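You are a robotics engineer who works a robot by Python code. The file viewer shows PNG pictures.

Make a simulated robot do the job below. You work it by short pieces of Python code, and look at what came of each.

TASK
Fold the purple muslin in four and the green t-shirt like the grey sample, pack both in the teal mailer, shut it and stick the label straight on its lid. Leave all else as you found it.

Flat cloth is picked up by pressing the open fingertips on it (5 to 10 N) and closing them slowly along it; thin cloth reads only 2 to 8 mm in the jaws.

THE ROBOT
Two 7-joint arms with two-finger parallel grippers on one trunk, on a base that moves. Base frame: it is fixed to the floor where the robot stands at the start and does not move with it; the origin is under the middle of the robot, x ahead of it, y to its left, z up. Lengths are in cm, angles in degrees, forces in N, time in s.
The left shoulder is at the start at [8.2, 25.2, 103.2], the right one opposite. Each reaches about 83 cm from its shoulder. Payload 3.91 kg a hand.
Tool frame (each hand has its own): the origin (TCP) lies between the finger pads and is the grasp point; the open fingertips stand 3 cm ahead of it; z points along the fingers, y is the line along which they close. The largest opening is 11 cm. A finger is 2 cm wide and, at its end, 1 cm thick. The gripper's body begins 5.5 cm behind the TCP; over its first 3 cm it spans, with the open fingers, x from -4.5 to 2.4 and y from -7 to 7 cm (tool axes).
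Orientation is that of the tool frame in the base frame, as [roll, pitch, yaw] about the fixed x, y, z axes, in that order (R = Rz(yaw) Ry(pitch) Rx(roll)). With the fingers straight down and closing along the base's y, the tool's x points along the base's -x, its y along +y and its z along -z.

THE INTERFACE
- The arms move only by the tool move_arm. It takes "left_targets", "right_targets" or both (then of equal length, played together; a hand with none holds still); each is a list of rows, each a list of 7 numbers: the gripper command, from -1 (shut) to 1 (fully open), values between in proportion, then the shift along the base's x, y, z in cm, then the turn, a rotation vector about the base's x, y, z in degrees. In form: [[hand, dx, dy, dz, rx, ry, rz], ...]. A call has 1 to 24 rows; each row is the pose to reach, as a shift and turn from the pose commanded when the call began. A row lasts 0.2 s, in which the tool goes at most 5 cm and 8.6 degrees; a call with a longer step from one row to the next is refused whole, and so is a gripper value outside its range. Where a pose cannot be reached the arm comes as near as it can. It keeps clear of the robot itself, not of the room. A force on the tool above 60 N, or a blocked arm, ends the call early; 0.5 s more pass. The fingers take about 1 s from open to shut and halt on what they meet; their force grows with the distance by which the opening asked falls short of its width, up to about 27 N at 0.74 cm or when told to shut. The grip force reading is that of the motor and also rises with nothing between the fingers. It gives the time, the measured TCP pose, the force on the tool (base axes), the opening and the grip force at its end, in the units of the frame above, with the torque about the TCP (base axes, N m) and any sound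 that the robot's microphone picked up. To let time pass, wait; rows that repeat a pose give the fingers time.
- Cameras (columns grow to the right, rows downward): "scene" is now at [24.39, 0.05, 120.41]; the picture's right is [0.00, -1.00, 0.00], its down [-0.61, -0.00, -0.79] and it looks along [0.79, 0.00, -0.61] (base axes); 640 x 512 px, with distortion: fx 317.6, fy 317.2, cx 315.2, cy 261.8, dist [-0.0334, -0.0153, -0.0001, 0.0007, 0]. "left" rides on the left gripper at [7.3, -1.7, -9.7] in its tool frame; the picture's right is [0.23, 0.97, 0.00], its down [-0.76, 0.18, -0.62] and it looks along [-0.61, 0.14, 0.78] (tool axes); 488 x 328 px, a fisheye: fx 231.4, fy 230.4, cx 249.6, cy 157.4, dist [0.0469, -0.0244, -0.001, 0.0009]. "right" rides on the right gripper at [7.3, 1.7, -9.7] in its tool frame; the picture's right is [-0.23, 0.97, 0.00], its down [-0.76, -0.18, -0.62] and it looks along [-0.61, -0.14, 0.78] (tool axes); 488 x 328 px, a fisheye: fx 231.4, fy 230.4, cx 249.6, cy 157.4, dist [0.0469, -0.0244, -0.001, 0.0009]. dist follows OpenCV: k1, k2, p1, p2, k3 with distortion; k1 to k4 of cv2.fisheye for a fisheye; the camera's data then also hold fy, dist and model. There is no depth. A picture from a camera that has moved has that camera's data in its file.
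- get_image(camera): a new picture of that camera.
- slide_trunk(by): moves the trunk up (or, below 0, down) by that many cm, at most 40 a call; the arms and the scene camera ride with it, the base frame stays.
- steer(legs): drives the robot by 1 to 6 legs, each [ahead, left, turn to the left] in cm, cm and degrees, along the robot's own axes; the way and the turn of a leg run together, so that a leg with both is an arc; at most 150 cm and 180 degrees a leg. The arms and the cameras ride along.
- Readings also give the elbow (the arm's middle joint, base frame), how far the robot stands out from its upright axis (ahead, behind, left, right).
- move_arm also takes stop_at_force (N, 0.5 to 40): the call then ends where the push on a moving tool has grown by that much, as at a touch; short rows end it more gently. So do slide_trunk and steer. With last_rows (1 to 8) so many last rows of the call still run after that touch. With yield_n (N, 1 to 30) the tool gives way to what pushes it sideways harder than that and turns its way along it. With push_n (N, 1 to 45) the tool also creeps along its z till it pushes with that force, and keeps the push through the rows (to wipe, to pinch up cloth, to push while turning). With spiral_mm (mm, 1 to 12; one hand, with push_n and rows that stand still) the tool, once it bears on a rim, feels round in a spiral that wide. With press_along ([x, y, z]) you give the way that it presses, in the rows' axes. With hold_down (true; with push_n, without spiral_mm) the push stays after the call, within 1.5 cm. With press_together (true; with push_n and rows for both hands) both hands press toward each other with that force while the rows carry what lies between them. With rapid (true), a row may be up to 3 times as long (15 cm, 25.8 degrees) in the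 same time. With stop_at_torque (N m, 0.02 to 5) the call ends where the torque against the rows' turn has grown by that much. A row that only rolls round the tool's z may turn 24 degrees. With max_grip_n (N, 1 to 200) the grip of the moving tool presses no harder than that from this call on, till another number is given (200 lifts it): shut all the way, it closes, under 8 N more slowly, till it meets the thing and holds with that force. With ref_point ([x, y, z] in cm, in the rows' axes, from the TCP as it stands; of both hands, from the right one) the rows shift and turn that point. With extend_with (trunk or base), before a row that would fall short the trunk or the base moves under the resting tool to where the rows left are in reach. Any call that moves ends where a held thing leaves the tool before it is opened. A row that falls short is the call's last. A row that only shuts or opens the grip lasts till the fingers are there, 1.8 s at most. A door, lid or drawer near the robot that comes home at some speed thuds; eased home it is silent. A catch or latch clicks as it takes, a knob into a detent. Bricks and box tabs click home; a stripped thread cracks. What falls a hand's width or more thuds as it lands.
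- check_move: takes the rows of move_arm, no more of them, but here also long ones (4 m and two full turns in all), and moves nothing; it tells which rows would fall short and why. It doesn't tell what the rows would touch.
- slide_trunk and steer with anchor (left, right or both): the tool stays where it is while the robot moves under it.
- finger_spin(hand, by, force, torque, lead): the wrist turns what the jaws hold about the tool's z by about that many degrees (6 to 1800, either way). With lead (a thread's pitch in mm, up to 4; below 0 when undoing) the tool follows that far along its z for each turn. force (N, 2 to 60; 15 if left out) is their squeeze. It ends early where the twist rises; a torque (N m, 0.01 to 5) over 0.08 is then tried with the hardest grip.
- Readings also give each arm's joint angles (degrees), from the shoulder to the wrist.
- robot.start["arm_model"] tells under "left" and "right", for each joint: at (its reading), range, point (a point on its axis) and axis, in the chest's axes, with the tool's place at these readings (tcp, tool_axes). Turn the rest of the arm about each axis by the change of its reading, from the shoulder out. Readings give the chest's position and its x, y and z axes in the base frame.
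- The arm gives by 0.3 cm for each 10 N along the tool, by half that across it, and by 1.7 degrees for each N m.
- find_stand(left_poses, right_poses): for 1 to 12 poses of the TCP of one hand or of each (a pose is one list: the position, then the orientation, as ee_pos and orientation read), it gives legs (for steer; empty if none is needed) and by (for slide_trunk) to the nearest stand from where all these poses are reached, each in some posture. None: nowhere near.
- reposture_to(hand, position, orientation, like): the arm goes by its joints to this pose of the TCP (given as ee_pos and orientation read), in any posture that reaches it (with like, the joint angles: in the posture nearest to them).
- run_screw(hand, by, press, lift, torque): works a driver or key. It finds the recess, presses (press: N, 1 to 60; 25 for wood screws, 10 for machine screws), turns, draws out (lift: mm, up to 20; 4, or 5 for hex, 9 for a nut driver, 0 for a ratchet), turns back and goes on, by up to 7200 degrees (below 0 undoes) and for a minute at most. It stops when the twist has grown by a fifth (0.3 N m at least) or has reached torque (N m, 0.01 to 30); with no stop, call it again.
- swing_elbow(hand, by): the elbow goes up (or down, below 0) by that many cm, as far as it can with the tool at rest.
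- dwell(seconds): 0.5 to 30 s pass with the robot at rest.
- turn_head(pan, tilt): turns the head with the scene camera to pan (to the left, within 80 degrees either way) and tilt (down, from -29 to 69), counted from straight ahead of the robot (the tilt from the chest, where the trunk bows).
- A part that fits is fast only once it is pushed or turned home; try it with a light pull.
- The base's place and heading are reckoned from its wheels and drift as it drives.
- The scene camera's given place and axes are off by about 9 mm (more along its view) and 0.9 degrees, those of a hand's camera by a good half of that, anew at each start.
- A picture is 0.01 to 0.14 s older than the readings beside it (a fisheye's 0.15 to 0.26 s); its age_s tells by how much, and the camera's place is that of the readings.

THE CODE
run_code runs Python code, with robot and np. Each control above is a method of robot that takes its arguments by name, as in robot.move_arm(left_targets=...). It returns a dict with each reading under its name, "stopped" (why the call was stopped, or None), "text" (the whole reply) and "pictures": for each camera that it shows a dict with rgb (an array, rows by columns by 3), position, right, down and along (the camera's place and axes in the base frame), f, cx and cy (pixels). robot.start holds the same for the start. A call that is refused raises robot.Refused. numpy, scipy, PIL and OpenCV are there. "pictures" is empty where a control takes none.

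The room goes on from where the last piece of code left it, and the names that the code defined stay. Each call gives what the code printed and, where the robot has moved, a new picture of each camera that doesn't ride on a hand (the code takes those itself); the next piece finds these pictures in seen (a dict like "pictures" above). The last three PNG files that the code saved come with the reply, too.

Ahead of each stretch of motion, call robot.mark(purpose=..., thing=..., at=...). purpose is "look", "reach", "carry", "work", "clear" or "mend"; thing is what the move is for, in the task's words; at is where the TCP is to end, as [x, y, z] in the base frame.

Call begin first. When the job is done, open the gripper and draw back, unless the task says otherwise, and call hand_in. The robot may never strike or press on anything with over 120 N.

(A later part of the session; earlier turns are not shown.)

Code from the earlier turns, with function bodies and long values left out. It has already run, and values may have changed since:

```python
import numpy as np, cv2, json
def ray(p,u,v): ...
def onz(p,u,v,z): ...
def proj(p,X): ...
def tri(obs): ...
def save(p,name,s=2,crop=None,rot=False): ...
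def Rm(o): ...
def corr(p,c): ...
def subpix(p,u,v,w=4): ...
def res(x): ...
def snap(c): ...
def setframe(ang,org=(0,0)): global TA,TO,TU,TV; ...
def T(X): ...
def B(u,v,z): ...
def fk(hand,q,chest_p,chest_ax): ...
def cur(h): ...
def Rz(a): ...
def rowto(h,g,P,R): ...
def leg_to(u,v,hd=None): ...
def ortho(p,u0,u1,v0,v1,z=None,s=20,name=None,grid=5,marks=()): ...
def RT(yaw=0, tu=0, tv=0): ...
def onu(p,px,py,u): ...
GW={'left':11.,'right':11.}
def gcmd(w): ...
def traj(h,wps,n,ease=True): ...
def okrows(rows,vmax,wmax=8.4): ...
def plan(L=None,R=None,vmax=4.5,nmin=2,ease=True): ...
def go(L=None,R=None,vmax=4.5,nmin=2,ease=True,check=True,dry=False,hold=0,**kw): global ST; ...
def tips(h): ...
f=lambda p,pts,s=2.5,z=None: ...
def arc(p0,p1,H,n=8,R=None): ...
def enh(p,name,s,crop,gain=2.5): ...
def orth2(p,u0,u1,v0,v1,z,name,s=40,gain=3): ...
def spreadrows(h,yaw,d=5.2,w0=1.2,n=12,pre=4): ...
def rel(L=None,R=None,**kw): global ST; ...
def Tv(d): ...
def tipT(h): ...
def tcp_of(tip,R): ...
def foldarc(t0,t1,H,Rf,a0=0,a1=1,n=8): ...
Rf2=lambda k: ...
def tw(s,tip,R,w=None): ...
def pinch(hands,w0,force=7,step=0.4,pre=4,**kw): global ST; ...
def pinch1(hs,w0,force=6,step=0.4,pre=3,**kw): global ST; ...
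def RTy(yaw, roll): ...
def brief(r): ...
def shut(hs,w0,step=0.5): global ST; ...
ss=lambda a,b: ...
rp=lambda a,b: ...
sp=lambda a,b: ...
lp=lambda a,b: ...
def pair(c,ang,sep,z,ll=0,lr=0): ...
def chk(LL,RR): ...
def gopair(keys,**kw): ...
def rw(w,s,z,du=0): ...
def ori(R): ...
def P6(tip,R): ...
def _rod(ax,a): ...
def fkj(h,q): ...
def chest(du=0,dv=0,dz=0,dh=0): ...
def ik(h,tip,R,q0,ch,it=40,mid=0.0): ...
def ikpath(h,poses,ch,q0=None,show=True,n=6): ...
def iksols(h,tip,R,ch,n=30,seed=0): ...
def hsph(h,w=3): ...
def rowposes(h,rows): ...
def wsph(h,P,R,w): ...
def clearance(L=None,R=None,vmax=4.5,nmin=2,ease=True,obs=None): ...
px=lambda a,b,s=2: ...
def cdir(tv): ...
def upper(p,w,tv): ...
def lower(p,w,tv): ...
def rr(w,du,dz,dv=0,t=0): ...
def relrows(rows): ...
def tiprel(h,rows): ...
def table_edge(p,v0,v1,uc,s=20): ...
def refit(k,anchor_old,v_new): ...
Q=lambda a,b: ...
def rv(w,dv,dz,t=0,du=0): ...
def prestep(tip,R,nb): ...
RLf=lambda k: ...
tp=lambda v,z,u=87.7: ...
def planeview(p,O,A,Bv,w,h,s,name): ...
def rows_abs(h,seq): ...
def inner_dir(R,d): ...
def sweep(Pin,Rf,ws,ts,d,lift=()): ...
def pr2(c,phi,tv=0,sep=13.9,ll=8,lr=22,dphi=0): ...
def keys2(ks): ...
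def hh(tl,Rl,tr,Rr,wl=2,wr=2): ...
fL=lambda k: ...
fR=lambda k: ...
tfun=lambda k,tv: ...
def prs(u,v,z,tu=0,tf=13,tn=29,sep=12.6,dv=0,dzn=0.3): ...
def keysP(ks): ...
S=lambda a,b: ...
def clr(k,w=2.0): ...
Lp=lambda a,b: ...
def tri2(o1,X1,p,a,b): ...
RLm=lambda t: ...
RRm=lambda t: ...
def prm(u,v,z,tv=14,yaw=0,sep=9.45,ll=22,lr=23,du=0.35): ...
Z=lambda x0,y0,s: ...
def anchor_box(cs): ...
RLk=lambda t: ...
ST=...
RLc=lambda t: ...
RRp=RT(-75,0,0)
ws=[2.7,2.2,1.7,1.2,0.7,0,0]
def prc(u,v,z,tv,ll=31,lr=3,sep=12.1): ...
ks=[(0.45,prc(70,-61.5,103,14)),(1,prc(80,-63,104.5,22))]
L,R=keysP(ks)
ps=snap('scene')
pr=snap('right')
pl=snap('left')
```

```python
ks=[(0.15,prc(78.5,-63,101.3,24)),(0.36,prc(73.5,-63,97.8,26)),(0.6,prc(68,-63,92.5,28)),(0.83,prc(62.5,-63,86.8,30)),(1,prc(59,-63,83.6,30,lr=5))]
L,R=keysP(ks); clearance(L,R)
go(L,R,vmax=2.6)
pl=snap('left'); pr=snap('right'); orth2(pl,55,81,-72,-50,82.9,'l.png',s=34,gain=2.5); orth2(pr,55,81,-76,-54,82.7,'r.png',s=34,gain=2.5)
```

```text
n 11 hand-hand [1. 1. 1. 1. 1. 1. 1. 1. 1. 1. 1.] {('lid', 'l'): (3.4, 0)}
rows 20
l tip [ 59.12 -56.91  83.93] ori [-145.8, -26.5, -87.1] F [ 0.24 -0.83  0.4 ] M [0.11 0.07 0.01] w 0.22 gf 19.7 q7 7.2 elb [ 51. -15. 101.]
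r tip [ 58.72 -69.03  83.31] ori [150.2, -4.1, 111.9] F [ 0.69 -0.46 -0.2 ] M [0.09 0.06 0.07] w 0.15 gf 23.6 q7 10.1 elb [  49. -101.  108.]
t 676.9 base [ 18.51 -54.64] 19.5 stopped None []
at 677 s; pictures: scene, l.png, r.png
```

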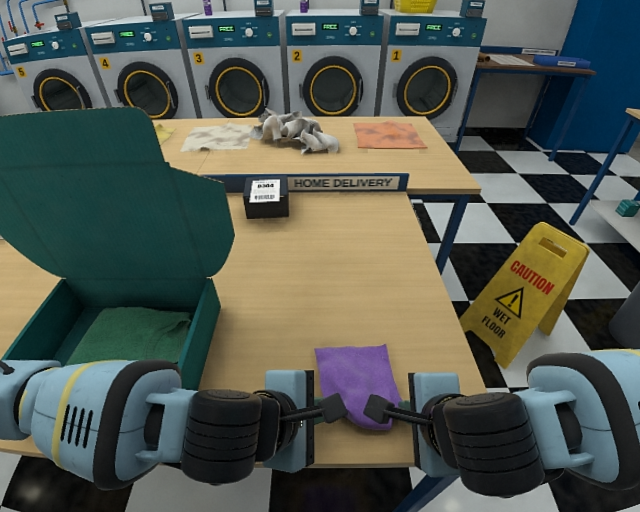

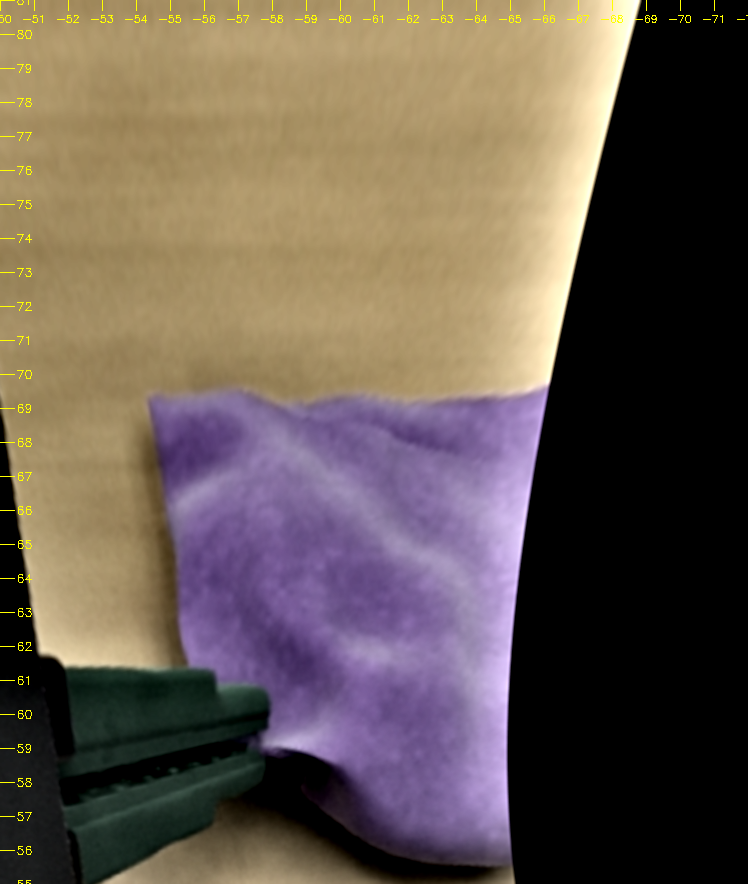

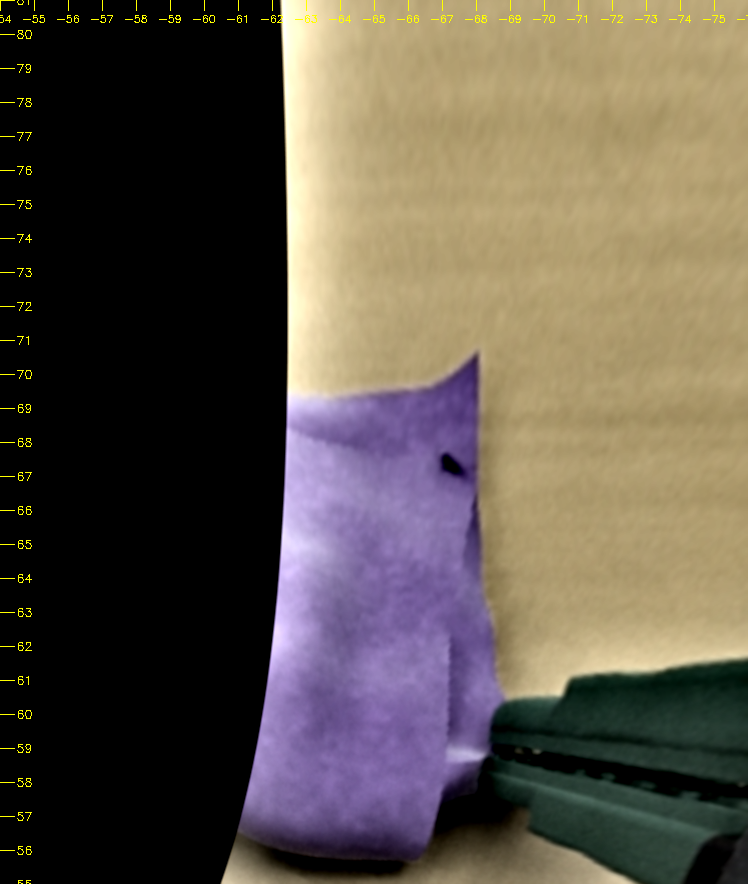

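```python
tr=np.array([58.7,-69.03,83.3])
for lr,tv in[(5,30),(15,35),(20,40),(25,40)]:
    Rr_=RT(-90,lr,tv)
    print(lr,tv,{y:hh(np.array([64.5,-64.8,82.5]),RT(y,0,0),tr,Rr_,0.5,0.2) for y in(90,120,150,180,210)},chk([((64.5,-64.8,88),RT(180)),((64.5,-64.8,82.5),RT(180)),((67.5,-64.8,82.5),RT(180))],[(tr,Rr_)]*3)[:120])
```

```text
5 30 {90: -0.0, 120: -1.5, 150: -2.2, 180: -0.4, 210: 1.0} every row is in reach
15 35 {90: 1.9, 120: 0.2, 150: -0.3, 180: 0.6, 210: 2.8} every row is in reach
20 40 {90: 2.9, 120: 1.4, 150: 0.9, 180: 1.6, 210: 3.9} every row is in reach
25 40 {90: 3.7, 120: 1.9, 150: 1.6, 180: 1.7, 210: 4.1} every row is in reach
at 677 s; pictures: scene
```

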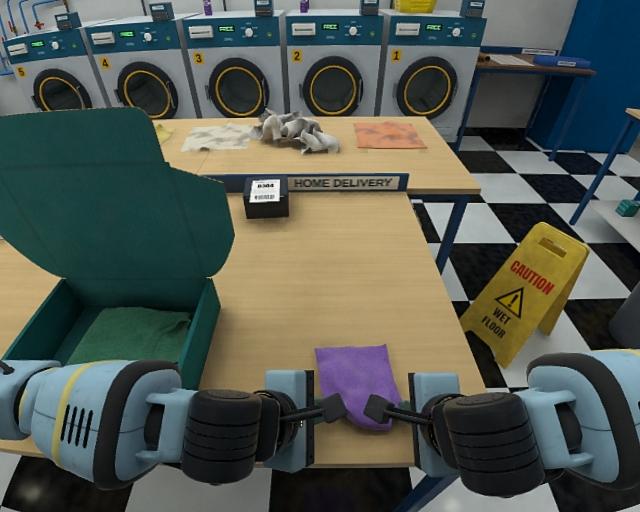

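```python
RLv=RT(90,0,0)
L=[tw(0.12,(58.6,-56.9,84.0),RT(90,-31,30),1.8),tw(0.3,(58.2,-56.3,86.5),RT(90,-29,24),1.8),tw(0.65,(64,-59,87.5),RT(90,-14,4),0.8),tw(1,(64.3,-64.8,84.8),RLv,0.8)]
R=[tw(0.6,(58.7,-69.03,83.5),RT(-90,16,36)),tw(1,(58.7,-69.03,83.5),RT(-90,16,36))]
clearance(L,R); go(L,R,dry=True)
```

```text
n 13 hand-hand [1. 2. 2. 3. 4. 5. 6. 6. 5. 4. 3. 3. 2.] {}
CHECK n= 13 every row is in reach
at 677 s; pictures: scene
```

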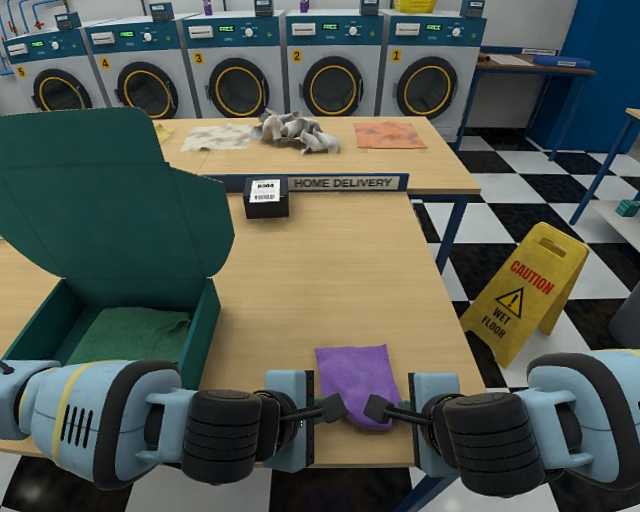

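```python
rel(L=[(1.8,0,0,0)])
L=[tw(0.12,(58.4,-56.7,84.2),RT(90,-31,30)),tw(0.3,(58.2,-56.3,86.5),RT(90,-29,24)),tw(0.65,(64,-59,87.5),RT(90,-14,4)),tw(0.9,(64.3,-64.8,85),RLv),tw(1,(64.3,-64.8,82.9),RLv)]
go(L,R)
pl=snap('left'); orth2(pl,54,78,-72,-52,82.8,'l.png',s=36,gain=2.5)
rel(L=[(1.8,d,0,0) for d in(0,0,0,0,0.4,0.9,1.5,2.1,2.6,2.9)],push_n=3.5)
pl=snap('left'); orth2(pl,54,78,-72,-52,82.8,'o.png',s=36,gain=2.5); pr=snap('right'); save(pr,'r.png',2)
```

```text
l tip [ 59.12 -56.91  83.93] ori [-145.8, -26.5, -87.1] F [ 0.21 -0.61  0.3 ] M [0.11 0.05 0.01] w 1.85 gf 0.1 q7 7.2 elb [ 51. -15. 101.]
r tip [ 58.75 -69.04  83.32] ori [149.9, -4.4, 111.9] F [ 0.88 -0.52  0.  ] M [0.07 0.09 0.07] w 0.15 gf 23.7 q7 10.2 elb [  49. -101.  108.]
t 677.8 base [ 18.51 -54.64] 19.5 stopped None []
rows 13
l tip [ 64.36 -64.84  82.82] ori [-179.9, -0.2, -70.4] F [ 0.06 -0.13  0.1 ] M [0.03 0.02 0.  ] w 1.85 gf 0.0 q7 -9.1 elb [ 57. -35. 108.]
r tip [ 58.66 -69.01  83.52] ori [143.1, -12.9, 119.1] F [ 1.31 -1.1   0.3 ] M [0.11 0.16 0.15] w 0.15 gf 24.3 q7 8.2 elb [  45. -105.  108.]
t 680.8 base [ 18.51 -54.64] 19.5 stopped None []
l tip [ 67.3  -64.83  82.45] ori [179.8, -0.4, -70.3] F [-0.15  0.48  2.4 ] M [-0.    0.05  0.  ] w 1.78 gf 0.1 q7 -15.4 elb [ 56. -36. 108.]
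r tip [ 58.67 -69.    83.51] ori [143.1, -12.8, 119.0] F [ 1.69 -0.92  0.3 ] M [0.1  0.17 0.14] w 0.15 gf 24.0 q7 8.2 elb [  45. -105.  108.]
t 683.5 base [ 18.51 -54.64] 19.5 stopped None []
at 684 s; pictures: scene, l.png, o.png, r.png
```

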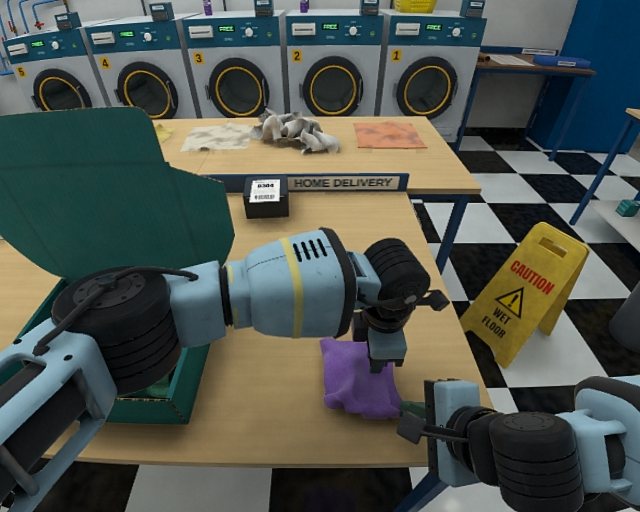

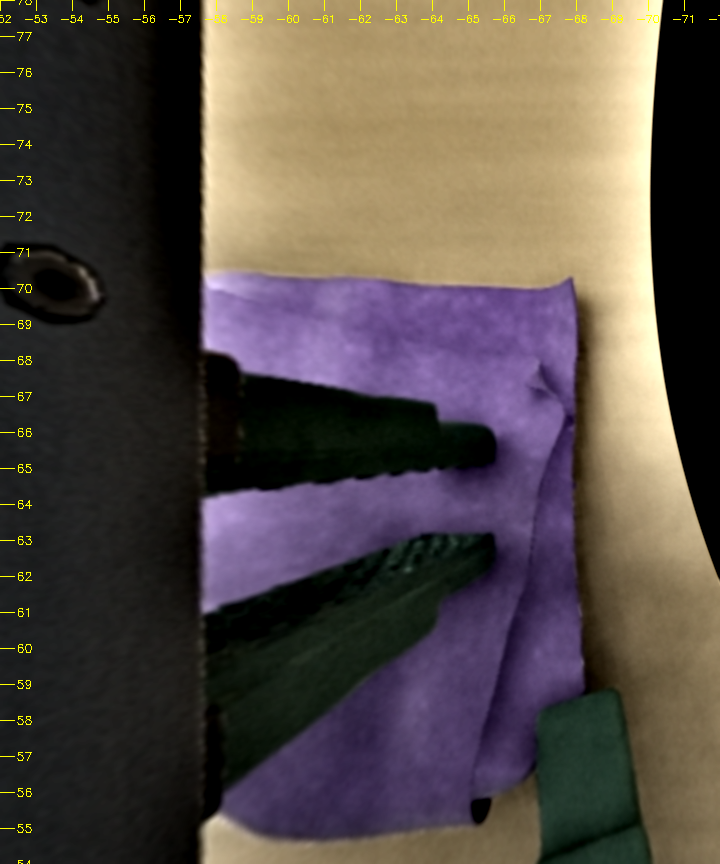

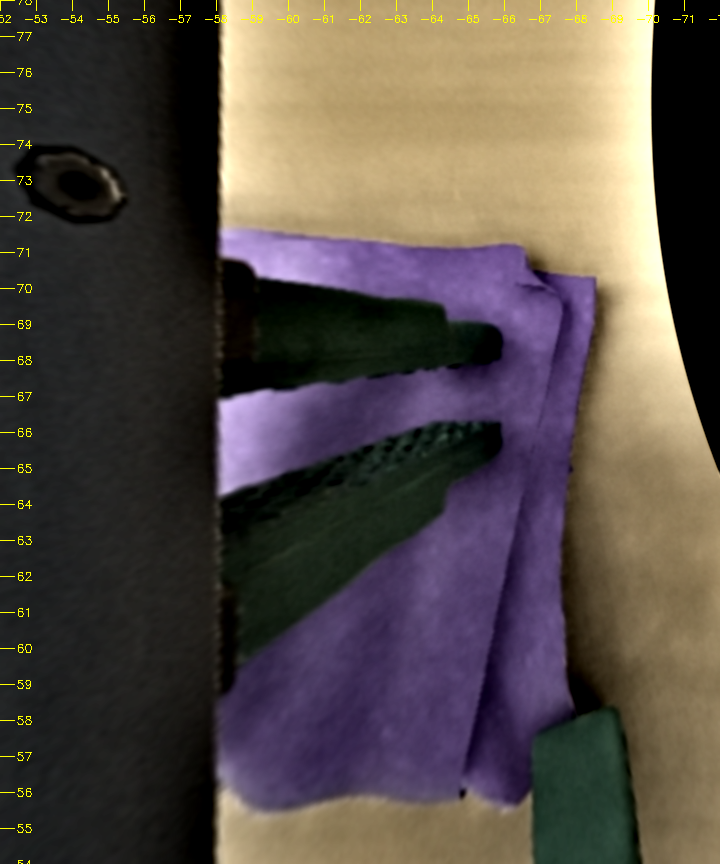

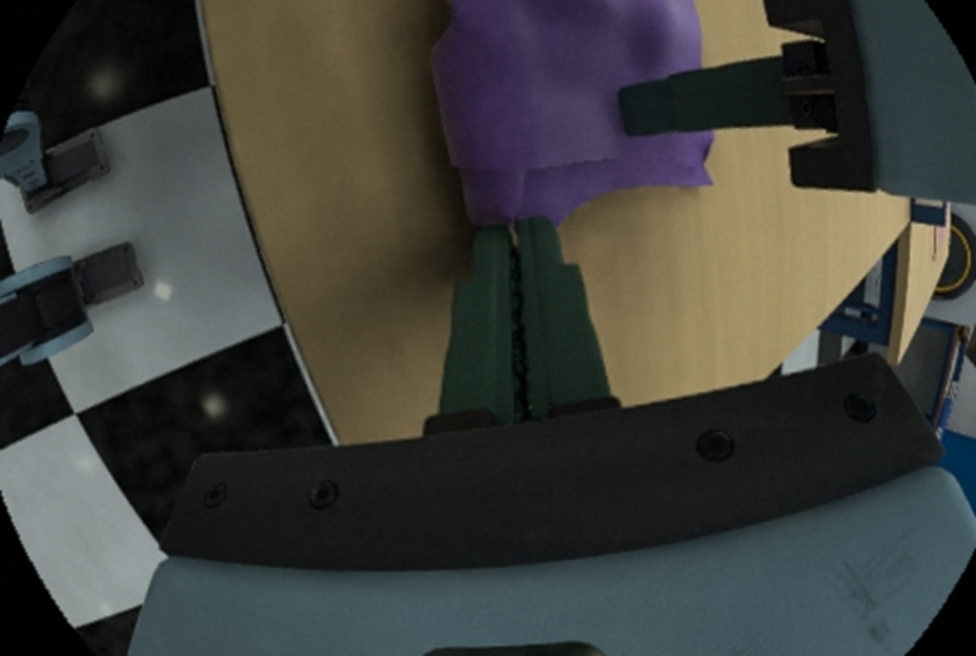

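```python
import linecache, inspect
brief(ST)
ps=snap('scene'); pl=snap('left'); pr=snap('right')
save(ps,'s.png',2); save(pl,'l.png',2); save(pr,'r.png',2)
ks=sorted([k for k in linecache.cache if k.startswith('code')],key=lambda k:int(k[4:]) if k[4:].isdigit() else 0)
print(ks[-8:])
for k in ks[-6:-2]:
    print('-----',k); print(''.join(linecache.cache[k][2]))
```

```text
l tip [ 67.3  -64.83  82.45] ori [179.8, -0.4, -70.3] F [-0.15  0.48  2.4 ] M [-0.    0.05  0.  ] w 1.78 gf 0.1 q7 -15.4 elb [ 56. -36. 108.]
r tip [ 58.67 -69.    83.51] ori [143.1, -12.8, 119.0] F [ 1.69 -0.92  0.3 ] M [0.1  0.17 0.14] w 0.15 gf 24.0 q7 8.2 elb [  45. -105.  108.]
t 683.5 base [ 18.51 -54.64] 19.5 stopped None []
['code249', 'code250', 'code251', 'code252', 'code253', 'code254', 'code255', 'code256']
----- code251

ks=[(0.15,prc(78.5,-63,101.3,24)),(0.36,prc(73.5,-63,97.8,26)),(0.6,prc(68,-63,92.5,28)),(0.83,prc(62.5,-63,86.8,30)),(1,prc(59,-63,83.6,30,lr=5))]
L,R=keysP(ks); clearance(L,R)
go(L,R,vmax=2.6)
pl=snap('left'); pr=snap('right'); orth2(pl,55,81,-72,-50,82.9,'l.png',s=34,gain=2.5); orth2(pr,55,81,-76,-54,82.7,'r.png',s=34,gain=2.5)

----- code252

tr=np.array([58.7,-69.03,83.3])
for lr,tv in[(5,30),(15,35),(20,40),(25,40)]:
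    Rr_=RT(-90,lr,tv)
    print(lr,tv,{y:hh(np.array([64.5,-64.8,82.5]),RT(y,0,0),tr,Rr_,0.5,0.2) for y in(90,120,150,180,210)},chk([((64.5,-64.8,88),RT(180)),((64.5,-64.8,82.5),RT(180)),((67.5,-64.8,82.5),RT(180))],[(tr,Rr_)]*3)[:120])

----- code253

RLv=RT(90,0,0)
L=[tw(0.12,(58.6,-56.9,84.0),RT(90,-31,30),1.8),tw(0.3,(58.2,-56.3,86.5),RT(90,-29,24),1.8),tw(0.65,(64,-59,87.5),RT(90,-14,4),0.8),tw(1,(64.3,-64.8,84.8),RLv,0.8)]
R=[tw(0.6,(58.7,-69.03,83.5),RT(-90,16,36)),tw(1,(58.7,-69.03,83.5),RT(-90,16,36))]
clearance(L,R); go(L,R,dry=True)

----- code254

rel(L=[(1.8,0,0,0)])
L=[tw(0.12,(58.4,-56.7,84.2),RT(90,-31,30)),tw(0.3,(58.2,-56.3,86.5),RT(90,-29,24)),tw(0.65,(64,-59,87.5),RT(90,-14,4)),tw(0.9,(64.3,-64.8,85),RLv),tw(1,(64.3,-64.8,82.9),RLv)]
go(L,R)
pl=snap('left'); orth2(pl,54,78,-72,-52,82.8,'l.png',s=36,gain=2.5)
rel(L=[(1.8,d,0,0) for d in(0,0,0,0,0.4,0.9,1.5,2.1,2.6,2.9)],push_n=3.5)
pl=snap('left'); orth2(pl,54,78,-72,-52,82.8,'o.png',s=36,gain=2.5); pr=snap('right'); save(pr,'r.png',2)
at 684 s; pictures: s.png, l.png, r.png
```

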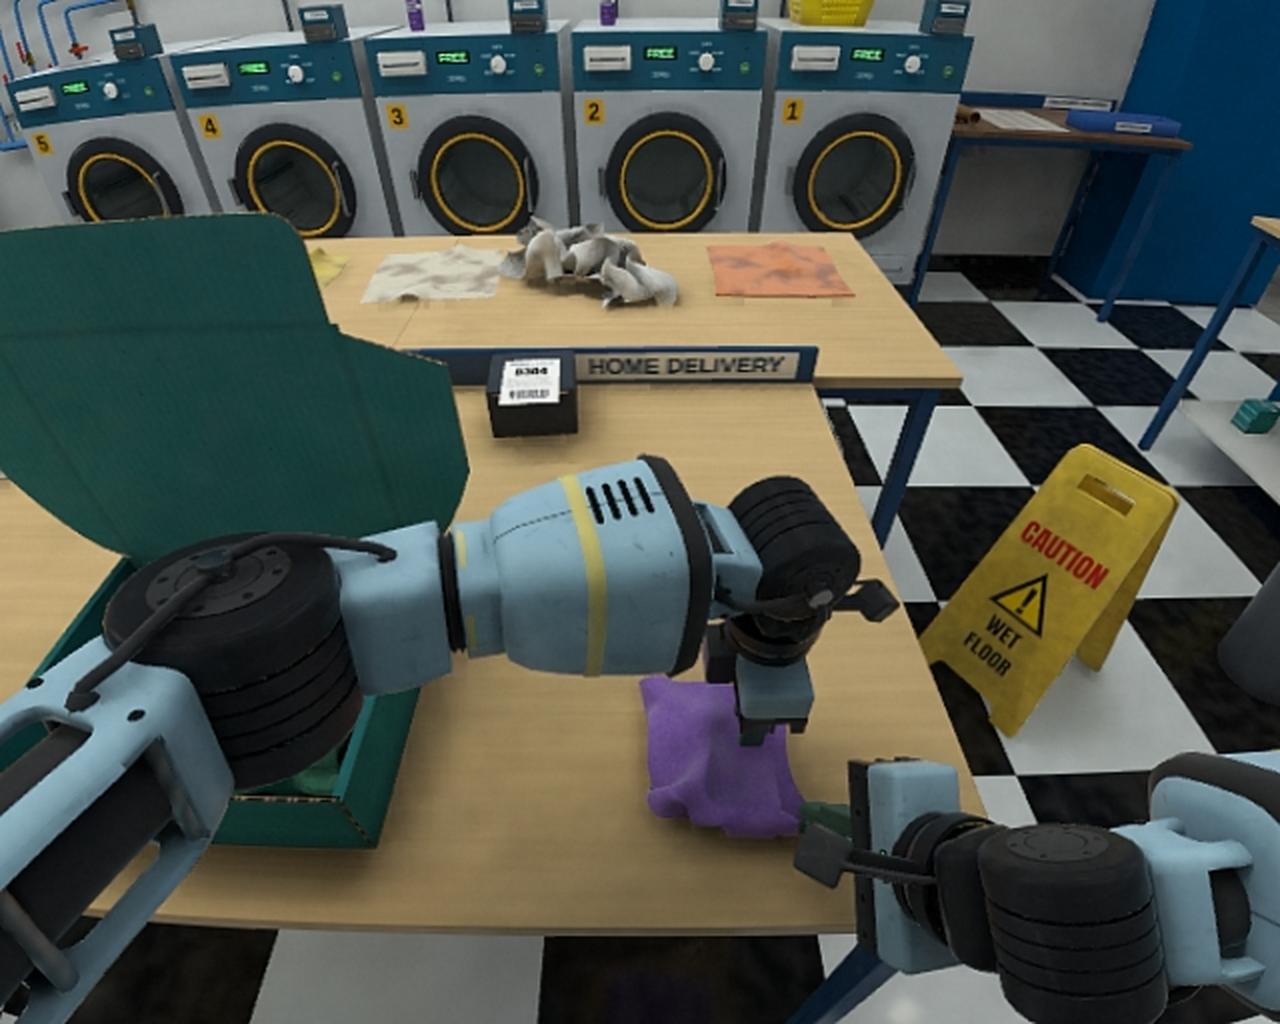

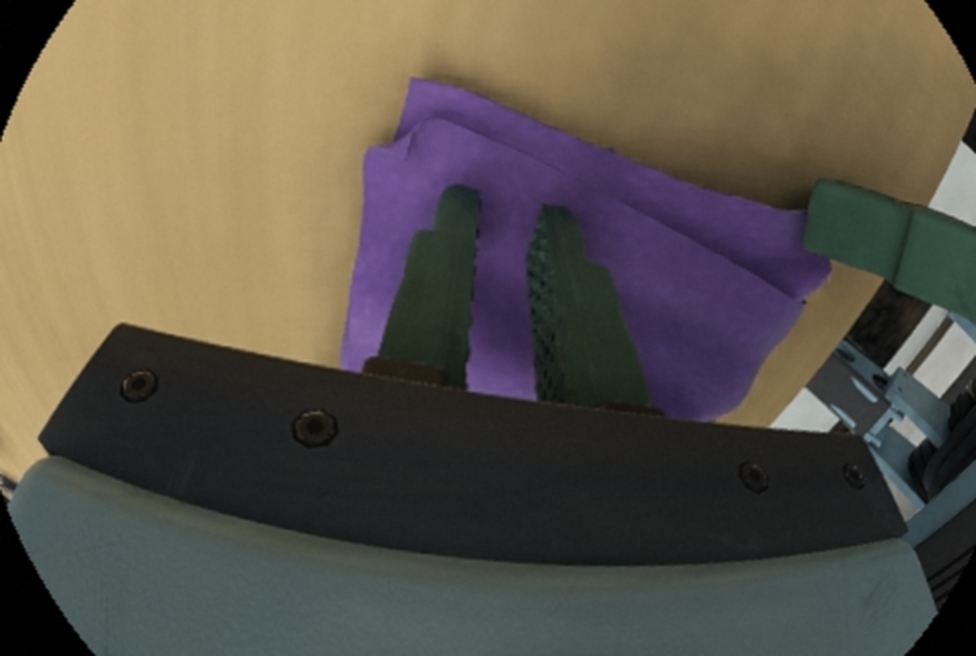

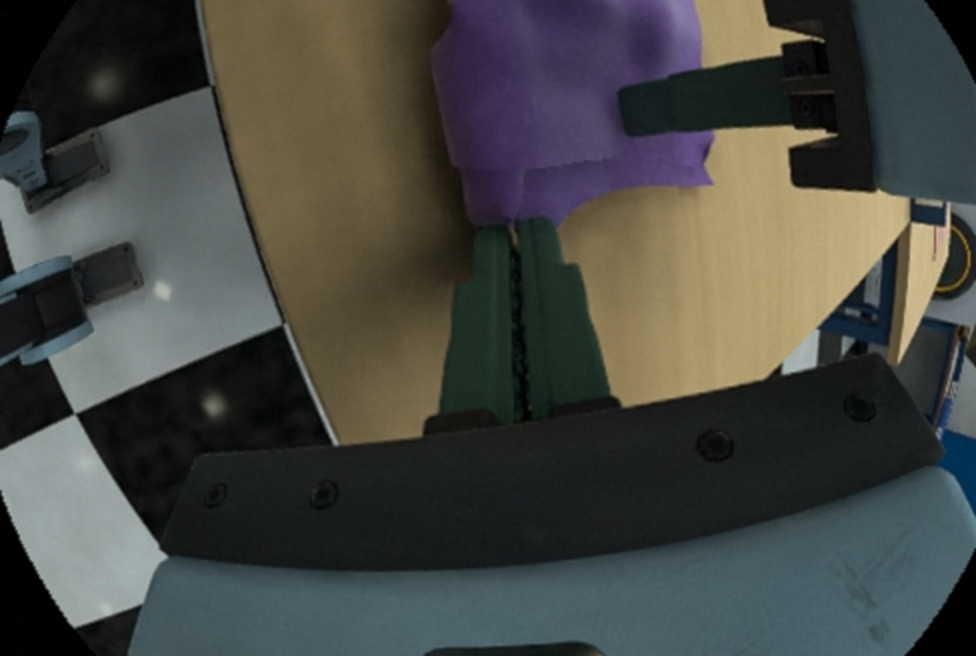

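```python
robot.mark(purpose='clear',thing='purple muslin',at=list(map(float,B(62,-76,95))))
Lr=[(1.8,0,0,0.6),(1.8,0,0,1.6),(1.8,-0.1,0.1,2.8),(1.8,-0.3,0.4,4.0),(1.8,-0.6,1.0,5.0),(1.8,-1,2,5.6)]
Rr=[(1.0,0,0,0),(2.0,-0.3,0,-0.1),(2.0,-1.2,-0.3,-0.1),(2.0,-2.2,-0.9,0.2),(2.0,-2.8,-1.8,1.3),(2.0,-2.8,-3.2,3.5)]
rel(L=Lr,R=Rr)
RLk=lambda t:RT(0,-t,0)
L=[tw(0.5,(63.5,-57,89.5),RT(45,-4,3),3.2),tw(1,(63.5,-55,88.5),RT(5,-4,3),4.4)]
R=[tw(1,(65,-72,91),RT(-60,14,8),3.0)]
clearance(L,R); go(L,R,dry=True)
```

```text
l tip [ 66.94 -64.41  86.35] ori [179.9, -0.5, -70.4] F [-0.03 -0.09 -0.3 ] M [ 0.03 -0.01  0.  ] w 1.78 gf 0.1 q7 -13.4 elb [ 57. -35. 110.]
r tip [ 57.55 -69.26  83.38] ori [143.1, -12.9, 119.1] F [ 1.25 -0.97  0.3 ] M [0.11 0.15 0.13] w 2.04 gf 0.2 q7 8.7 elb [  44. -106.  107.]
t 684.7 base [ 18.51 -54.64] 19.5 stopped None ['right hand out of reach, approached as far as the arm can: row 4 (row 4: joint 4, 5 at its end (1 is at the shoulder); short by 1.3 cm and 0.0 degrees)']
n 17 hand-hand [5. 5. 5. 5. 4. 3. 2. 1. 1. 1. 2. 4. 5. 5. 5. 5. 5.] {}
CHECK n= 17 every row is in reach
at 685 s; pictures: scene
```

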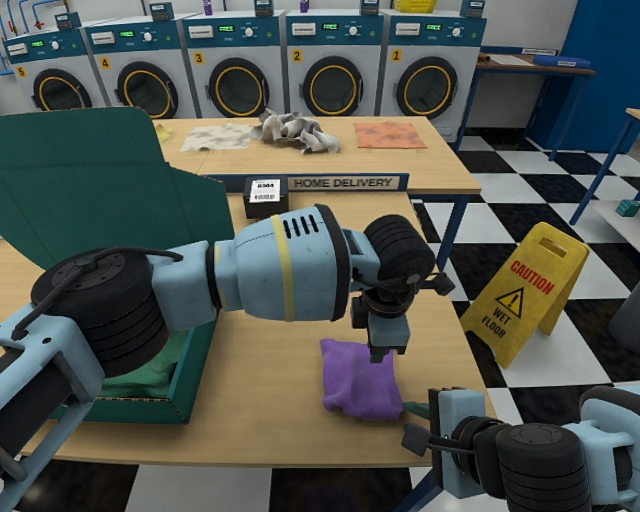

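```python
pr=snap('right'); save(pr,'r0.png',2)
L=[tw(0.5,(63.5,-57,89.5),RT(45,-4,3),3.2),tw(1,(63.5,-55,88.5),RT(5,-4,3),4.4)]
R=[tw(0.2,(57.6,-71,85.5),RT(-88,16,30),2.0),tw(0.55,(61,-75,89),RT(-75,16,18),2.0),tw(1,(65,-76,91),RT(-65,16,8),2.0)]
clearance(L,R); go(L,R,dry=True)
```

```text
n 17 hand-hand [5. 6. 6. 6. 5. 5. 4. 3. 4. 5. 7. 8. 9. 9. 9. 9. 9.] {}
CHECK n= 17 right hand would fall short: row 3, 4, 5 (row 3: joint 4 at its end (1 is at the shoulder); short by 0.7 cm and 1.0 degrees; another posture of the arm reaches the last pose; with extend_with the robot looks for a place from which the rows are in reach)
at 685 s; pictures: scene, r0.png
```

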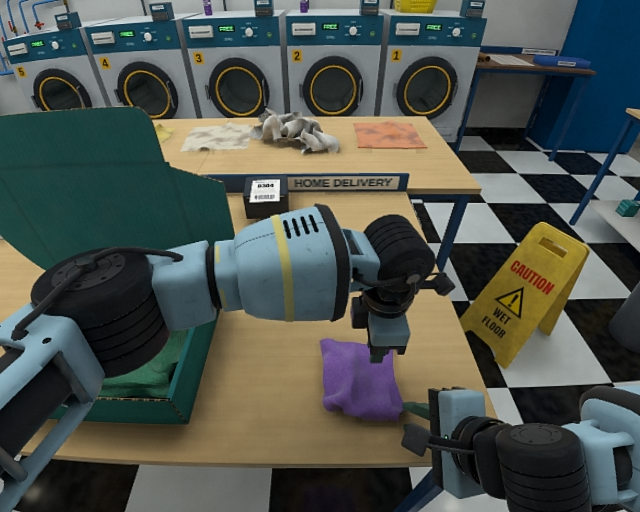

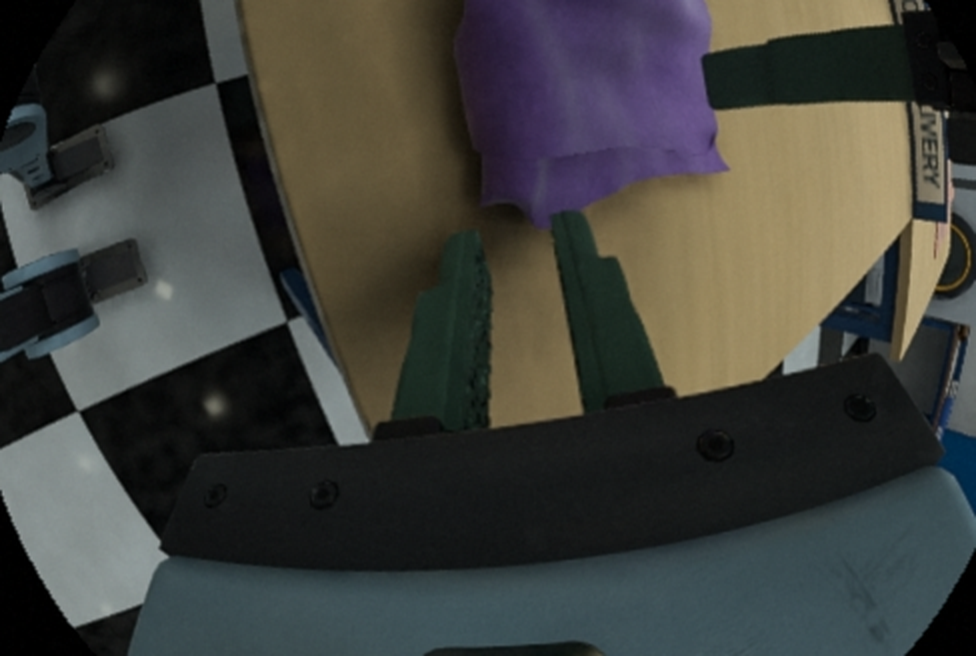

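```python
R=[tw(0.25,(58.2,-71.5,85.2),RT(-88,14,22),2.0),tw(0.6,(62,-75,88.5),RT(-76,15,12),2.0),tw(1,(66,-76,91),RT(-65,16,6),2.0)]
clearance(L,R); ok=go(L,R)
if ok:
    ps=snap('scene'); orth2(ps,52,78,-75,-48,82.7,'o.png',s=32,gain=2.5)
    pl=snap('left'); pr=snap('right'); orth2(pl,52,78,-75,-48,82.8,'l.png',s=32,gain=2.5); orth2(pr,52,78,-75,-48,82.6,'r.png',s=32,gain=2.5)
```

```text
n 17 hand-hand [5. 6. 5. 5. 4. 3. 2. 2. 3. 5. 7. 8. 9. 9. 9. 9. 9.] {}
rows 17
l tip [ 63.5  -54.98  88.43] ori [-175.7, 2.9, -155.7] F [ 0.06 -0.13 -0.1 ] M [ 0.03  0.01 -0.01] w 4.37 gf 0.0 q7 -89.2 elb [ 57. -23. 112.]
r tip [ 65.99 -76.    90.98] ori [167.5, -12.0, 136.8] F [-0.52 -0.56  0.1 ] M [ 0.08 -0.07  0.  ] w 2.04 gf 0.0 q7 -59.5 elb [  45. -106.  116.]
t 688.5 base [ 18.51 -54.64] 19.5 stopped None []
at 688 s; pictures: scene, o.png, l.png, r.png
```

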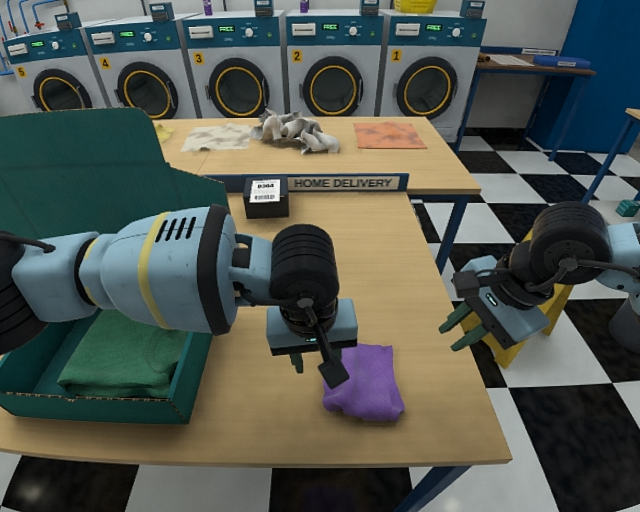

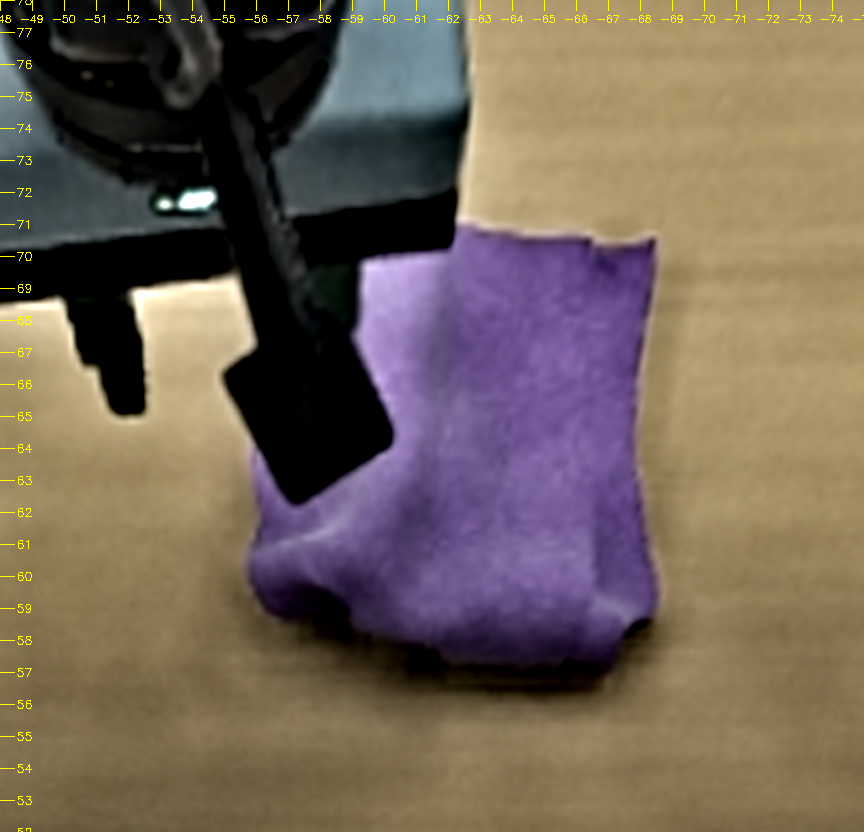

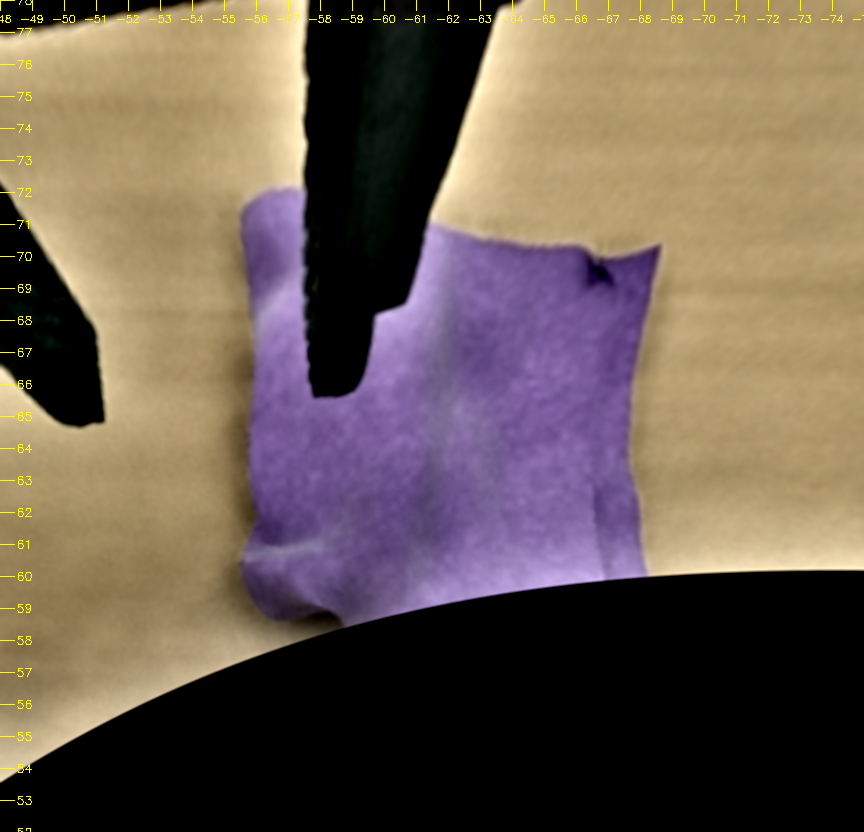

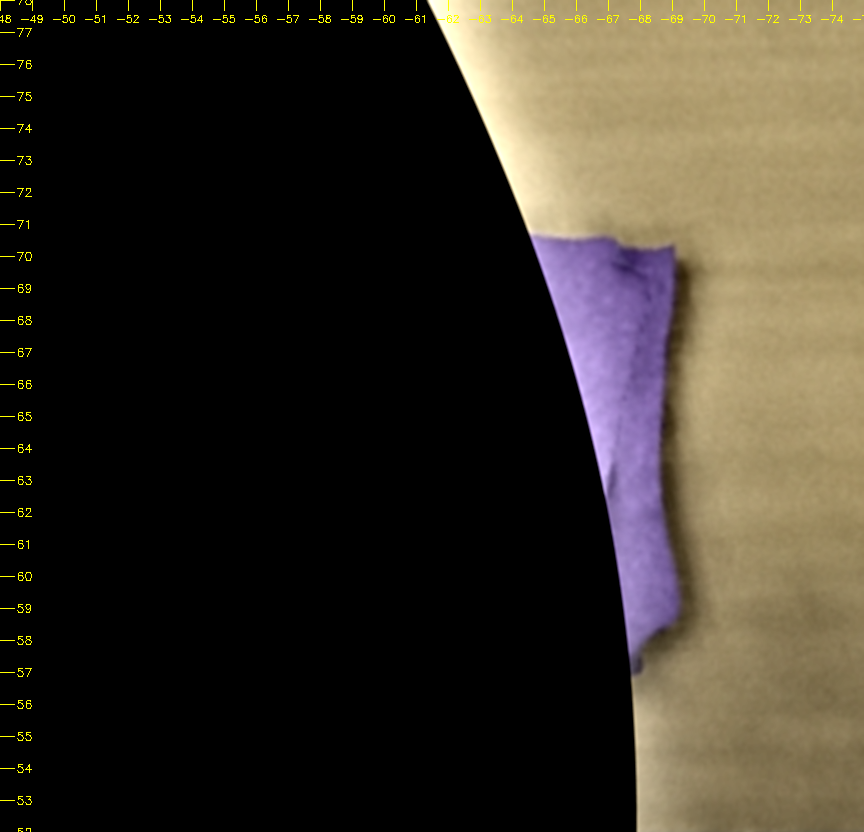

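```python
RLk=lambda t:Rz(1)@RT(0,-t,0)
robot.mark(purpose='reach',thing='purple muslin',at=list(map(float,B(64.7,-57.2,85.5))))
go([tw(0.55,(64.5,-56.9,85),RLk(3),4.4),tw(1,(64.7,-57.15,82.65),RLk(2.8),4.4)],None,vmax=2)
pl=snap('left'); save(pl,'l0.png',2)
rel(L=[(4.4,0,0,0)]*5,push_n=4,press_along=[0,0,-1])
print([T(x).round(2) for x in tips('left')])
pl=snap('left'); save(pl,'l.png',2); pr=snap('right'); save(pr,'r.png',2)
```

```text
rows 5
l tip [ 64.73 -57.18  82.69] ori [-177.1, 0.2, -159.3] F [ 0.25 -0.19  1.3 ] M [-0.02  0.02  0.  ] w 4.37 gf 0.1 q7 -97.6 elb [ 57. -26. 109.]
r tip [ 65.97 -76.04  90.98] ori [167.5, -11.9, 136.7] F [-0.11 -0.6   0.2 ] M [ 0.08 -0.03  0.01] w 2.04 gf 0.0 q7 -59.4 elb [  45. -106.  116.]
t 690.2 base [ 18.51 -54.64] 19.5 stopped None []
l tip [ 64.73 -57.13  82.5 ] ori [-177.0, 0.2, -159.3] F [ 0.12 -0.26  3.1 ] M [-0.05 -0.01  0.01] w 4.37 gf 0.5 q7 -97.7 elb [ 57. -26. 109.]
r tip [ 65.96 -76.04  90.98] ori [167.5, -11.9, 136.7] F [-0.11 -0.6   0.3 ] M [ 0.07 -0.02  0.01] w 2.04 gf 0.1 q7 -59.4 elb [  45. -106.  116.]
t 691.4 base [ 18.51 -54.64] 19.5 stopped None []
[array([ 63.77, -59.33,  82.61]), array([ 65.77, -59.29,  82.62]), array([ 63.68, -54.97,  82.39]), array([ 65.68, -54.93,  82.39])]
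at 691 s; pictures: scene, l0.png, l.png, r.png
```

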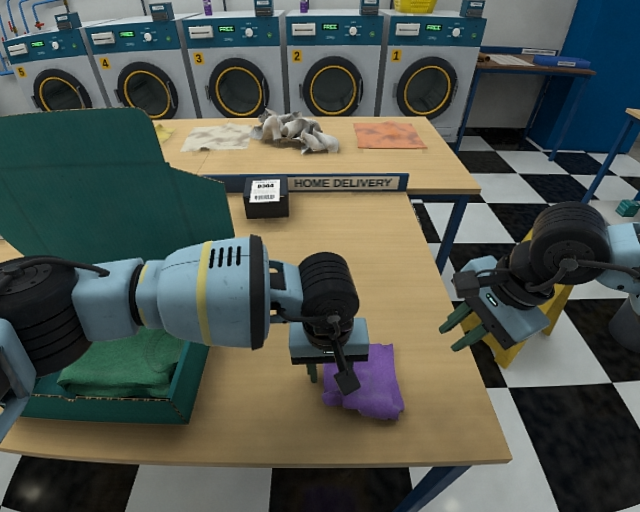

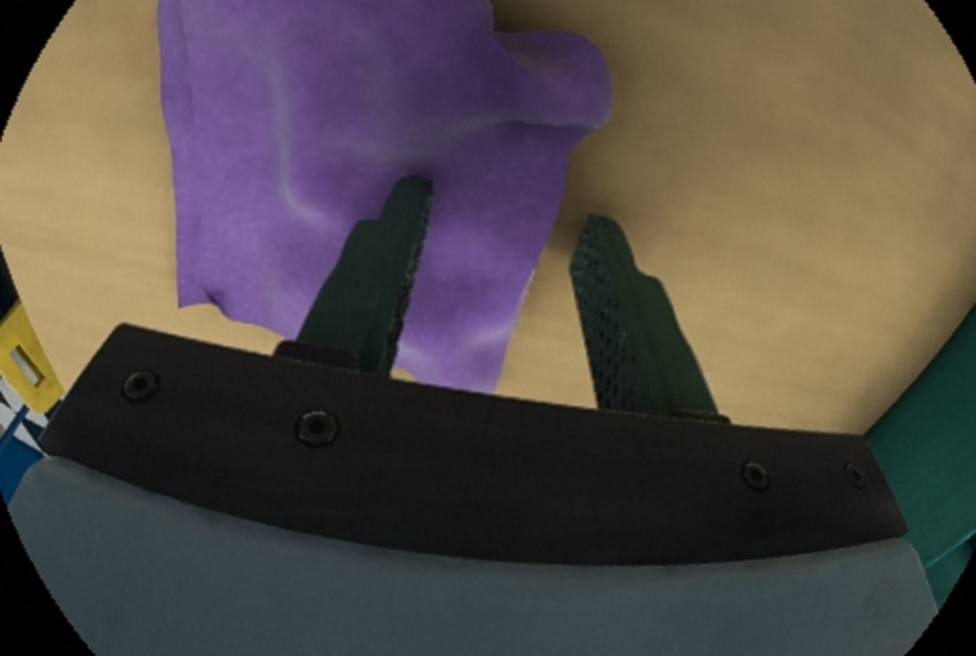

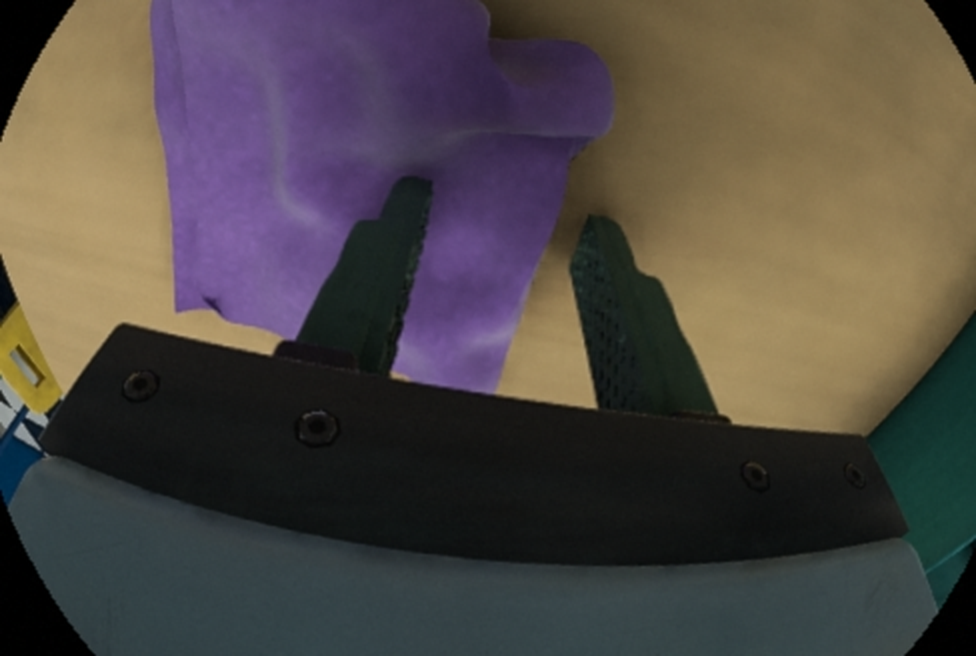

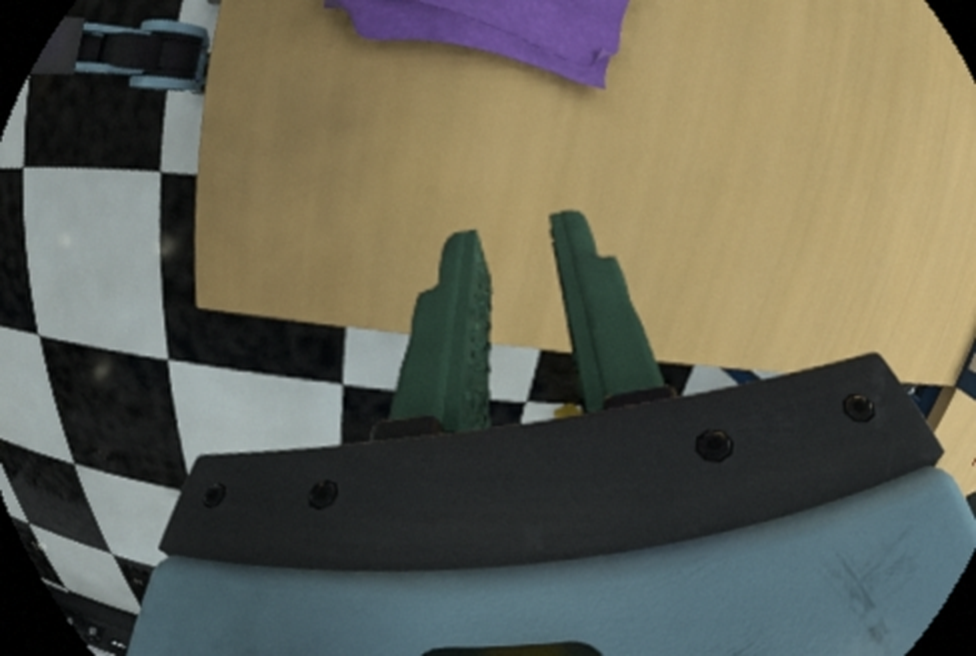

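```python
ws=[3.9,3.4,2.9,2.4,1.9,1.4,0.9,0]
ts=[np.degrees(np.arcsin(0.3/(max(w,1.1)+1))) for w in ws]
sl=sweep((64.77,-59.31,82.49),RLk,ws,ts,(0,-1,0))
tp_,R_,w=sl[-1]; sl+=[(tp_,R_,0),(tp_+[0,-0.1,0.8],R_,0),(tp_+[0,-0.3,2.2],R_,0),(tp_+[0,-0.8,4.2],R_,0)]
a=dict(left_targets=rows_abs('left',sl))
t=robot.check_move(**a)['text']; print(t)
if 'every' in t:
    robot.mark(purpose='reach',thing='purple muslin',at=list(map(float,B(64.8,-59.5,89.7))))
    ST=robot.move_arm(**a); GW['left']=0; brief(ST)
pl=snap('left'); pr=snap('right'); save(pl,'l.png',2); save(pr,'r.png',2)
ps=snap('scene'); enh(ps,'s.png',7,(280,310,440,440),gain=2)
```

```text
every row is in reach
l tip [ 64.71 -59.55  86.45] ori [-171.7, 0.1, -159.3] F [ 0.13  0.06 -0.3 ] M [-0.    0.02  0.  ] w 0.26 gf 14.4 q7 -97.2 elb [ 57. -26. 110.]
r tip [ 65.97 -76.08  90.98] ori [167.5, -11.9, 136.7] F [-0.33 -0.63  0.1 ] M [ 0.07 -0.06  0.  ] w 2.04 gf 0.0 q7 -59.4 elb [  45. -106.  116.]
t 699.3 base [ 18.51 -54.64] 19.5 stopped None []
at 700 s; pictures: scene, l.png, r.png, s.png
```

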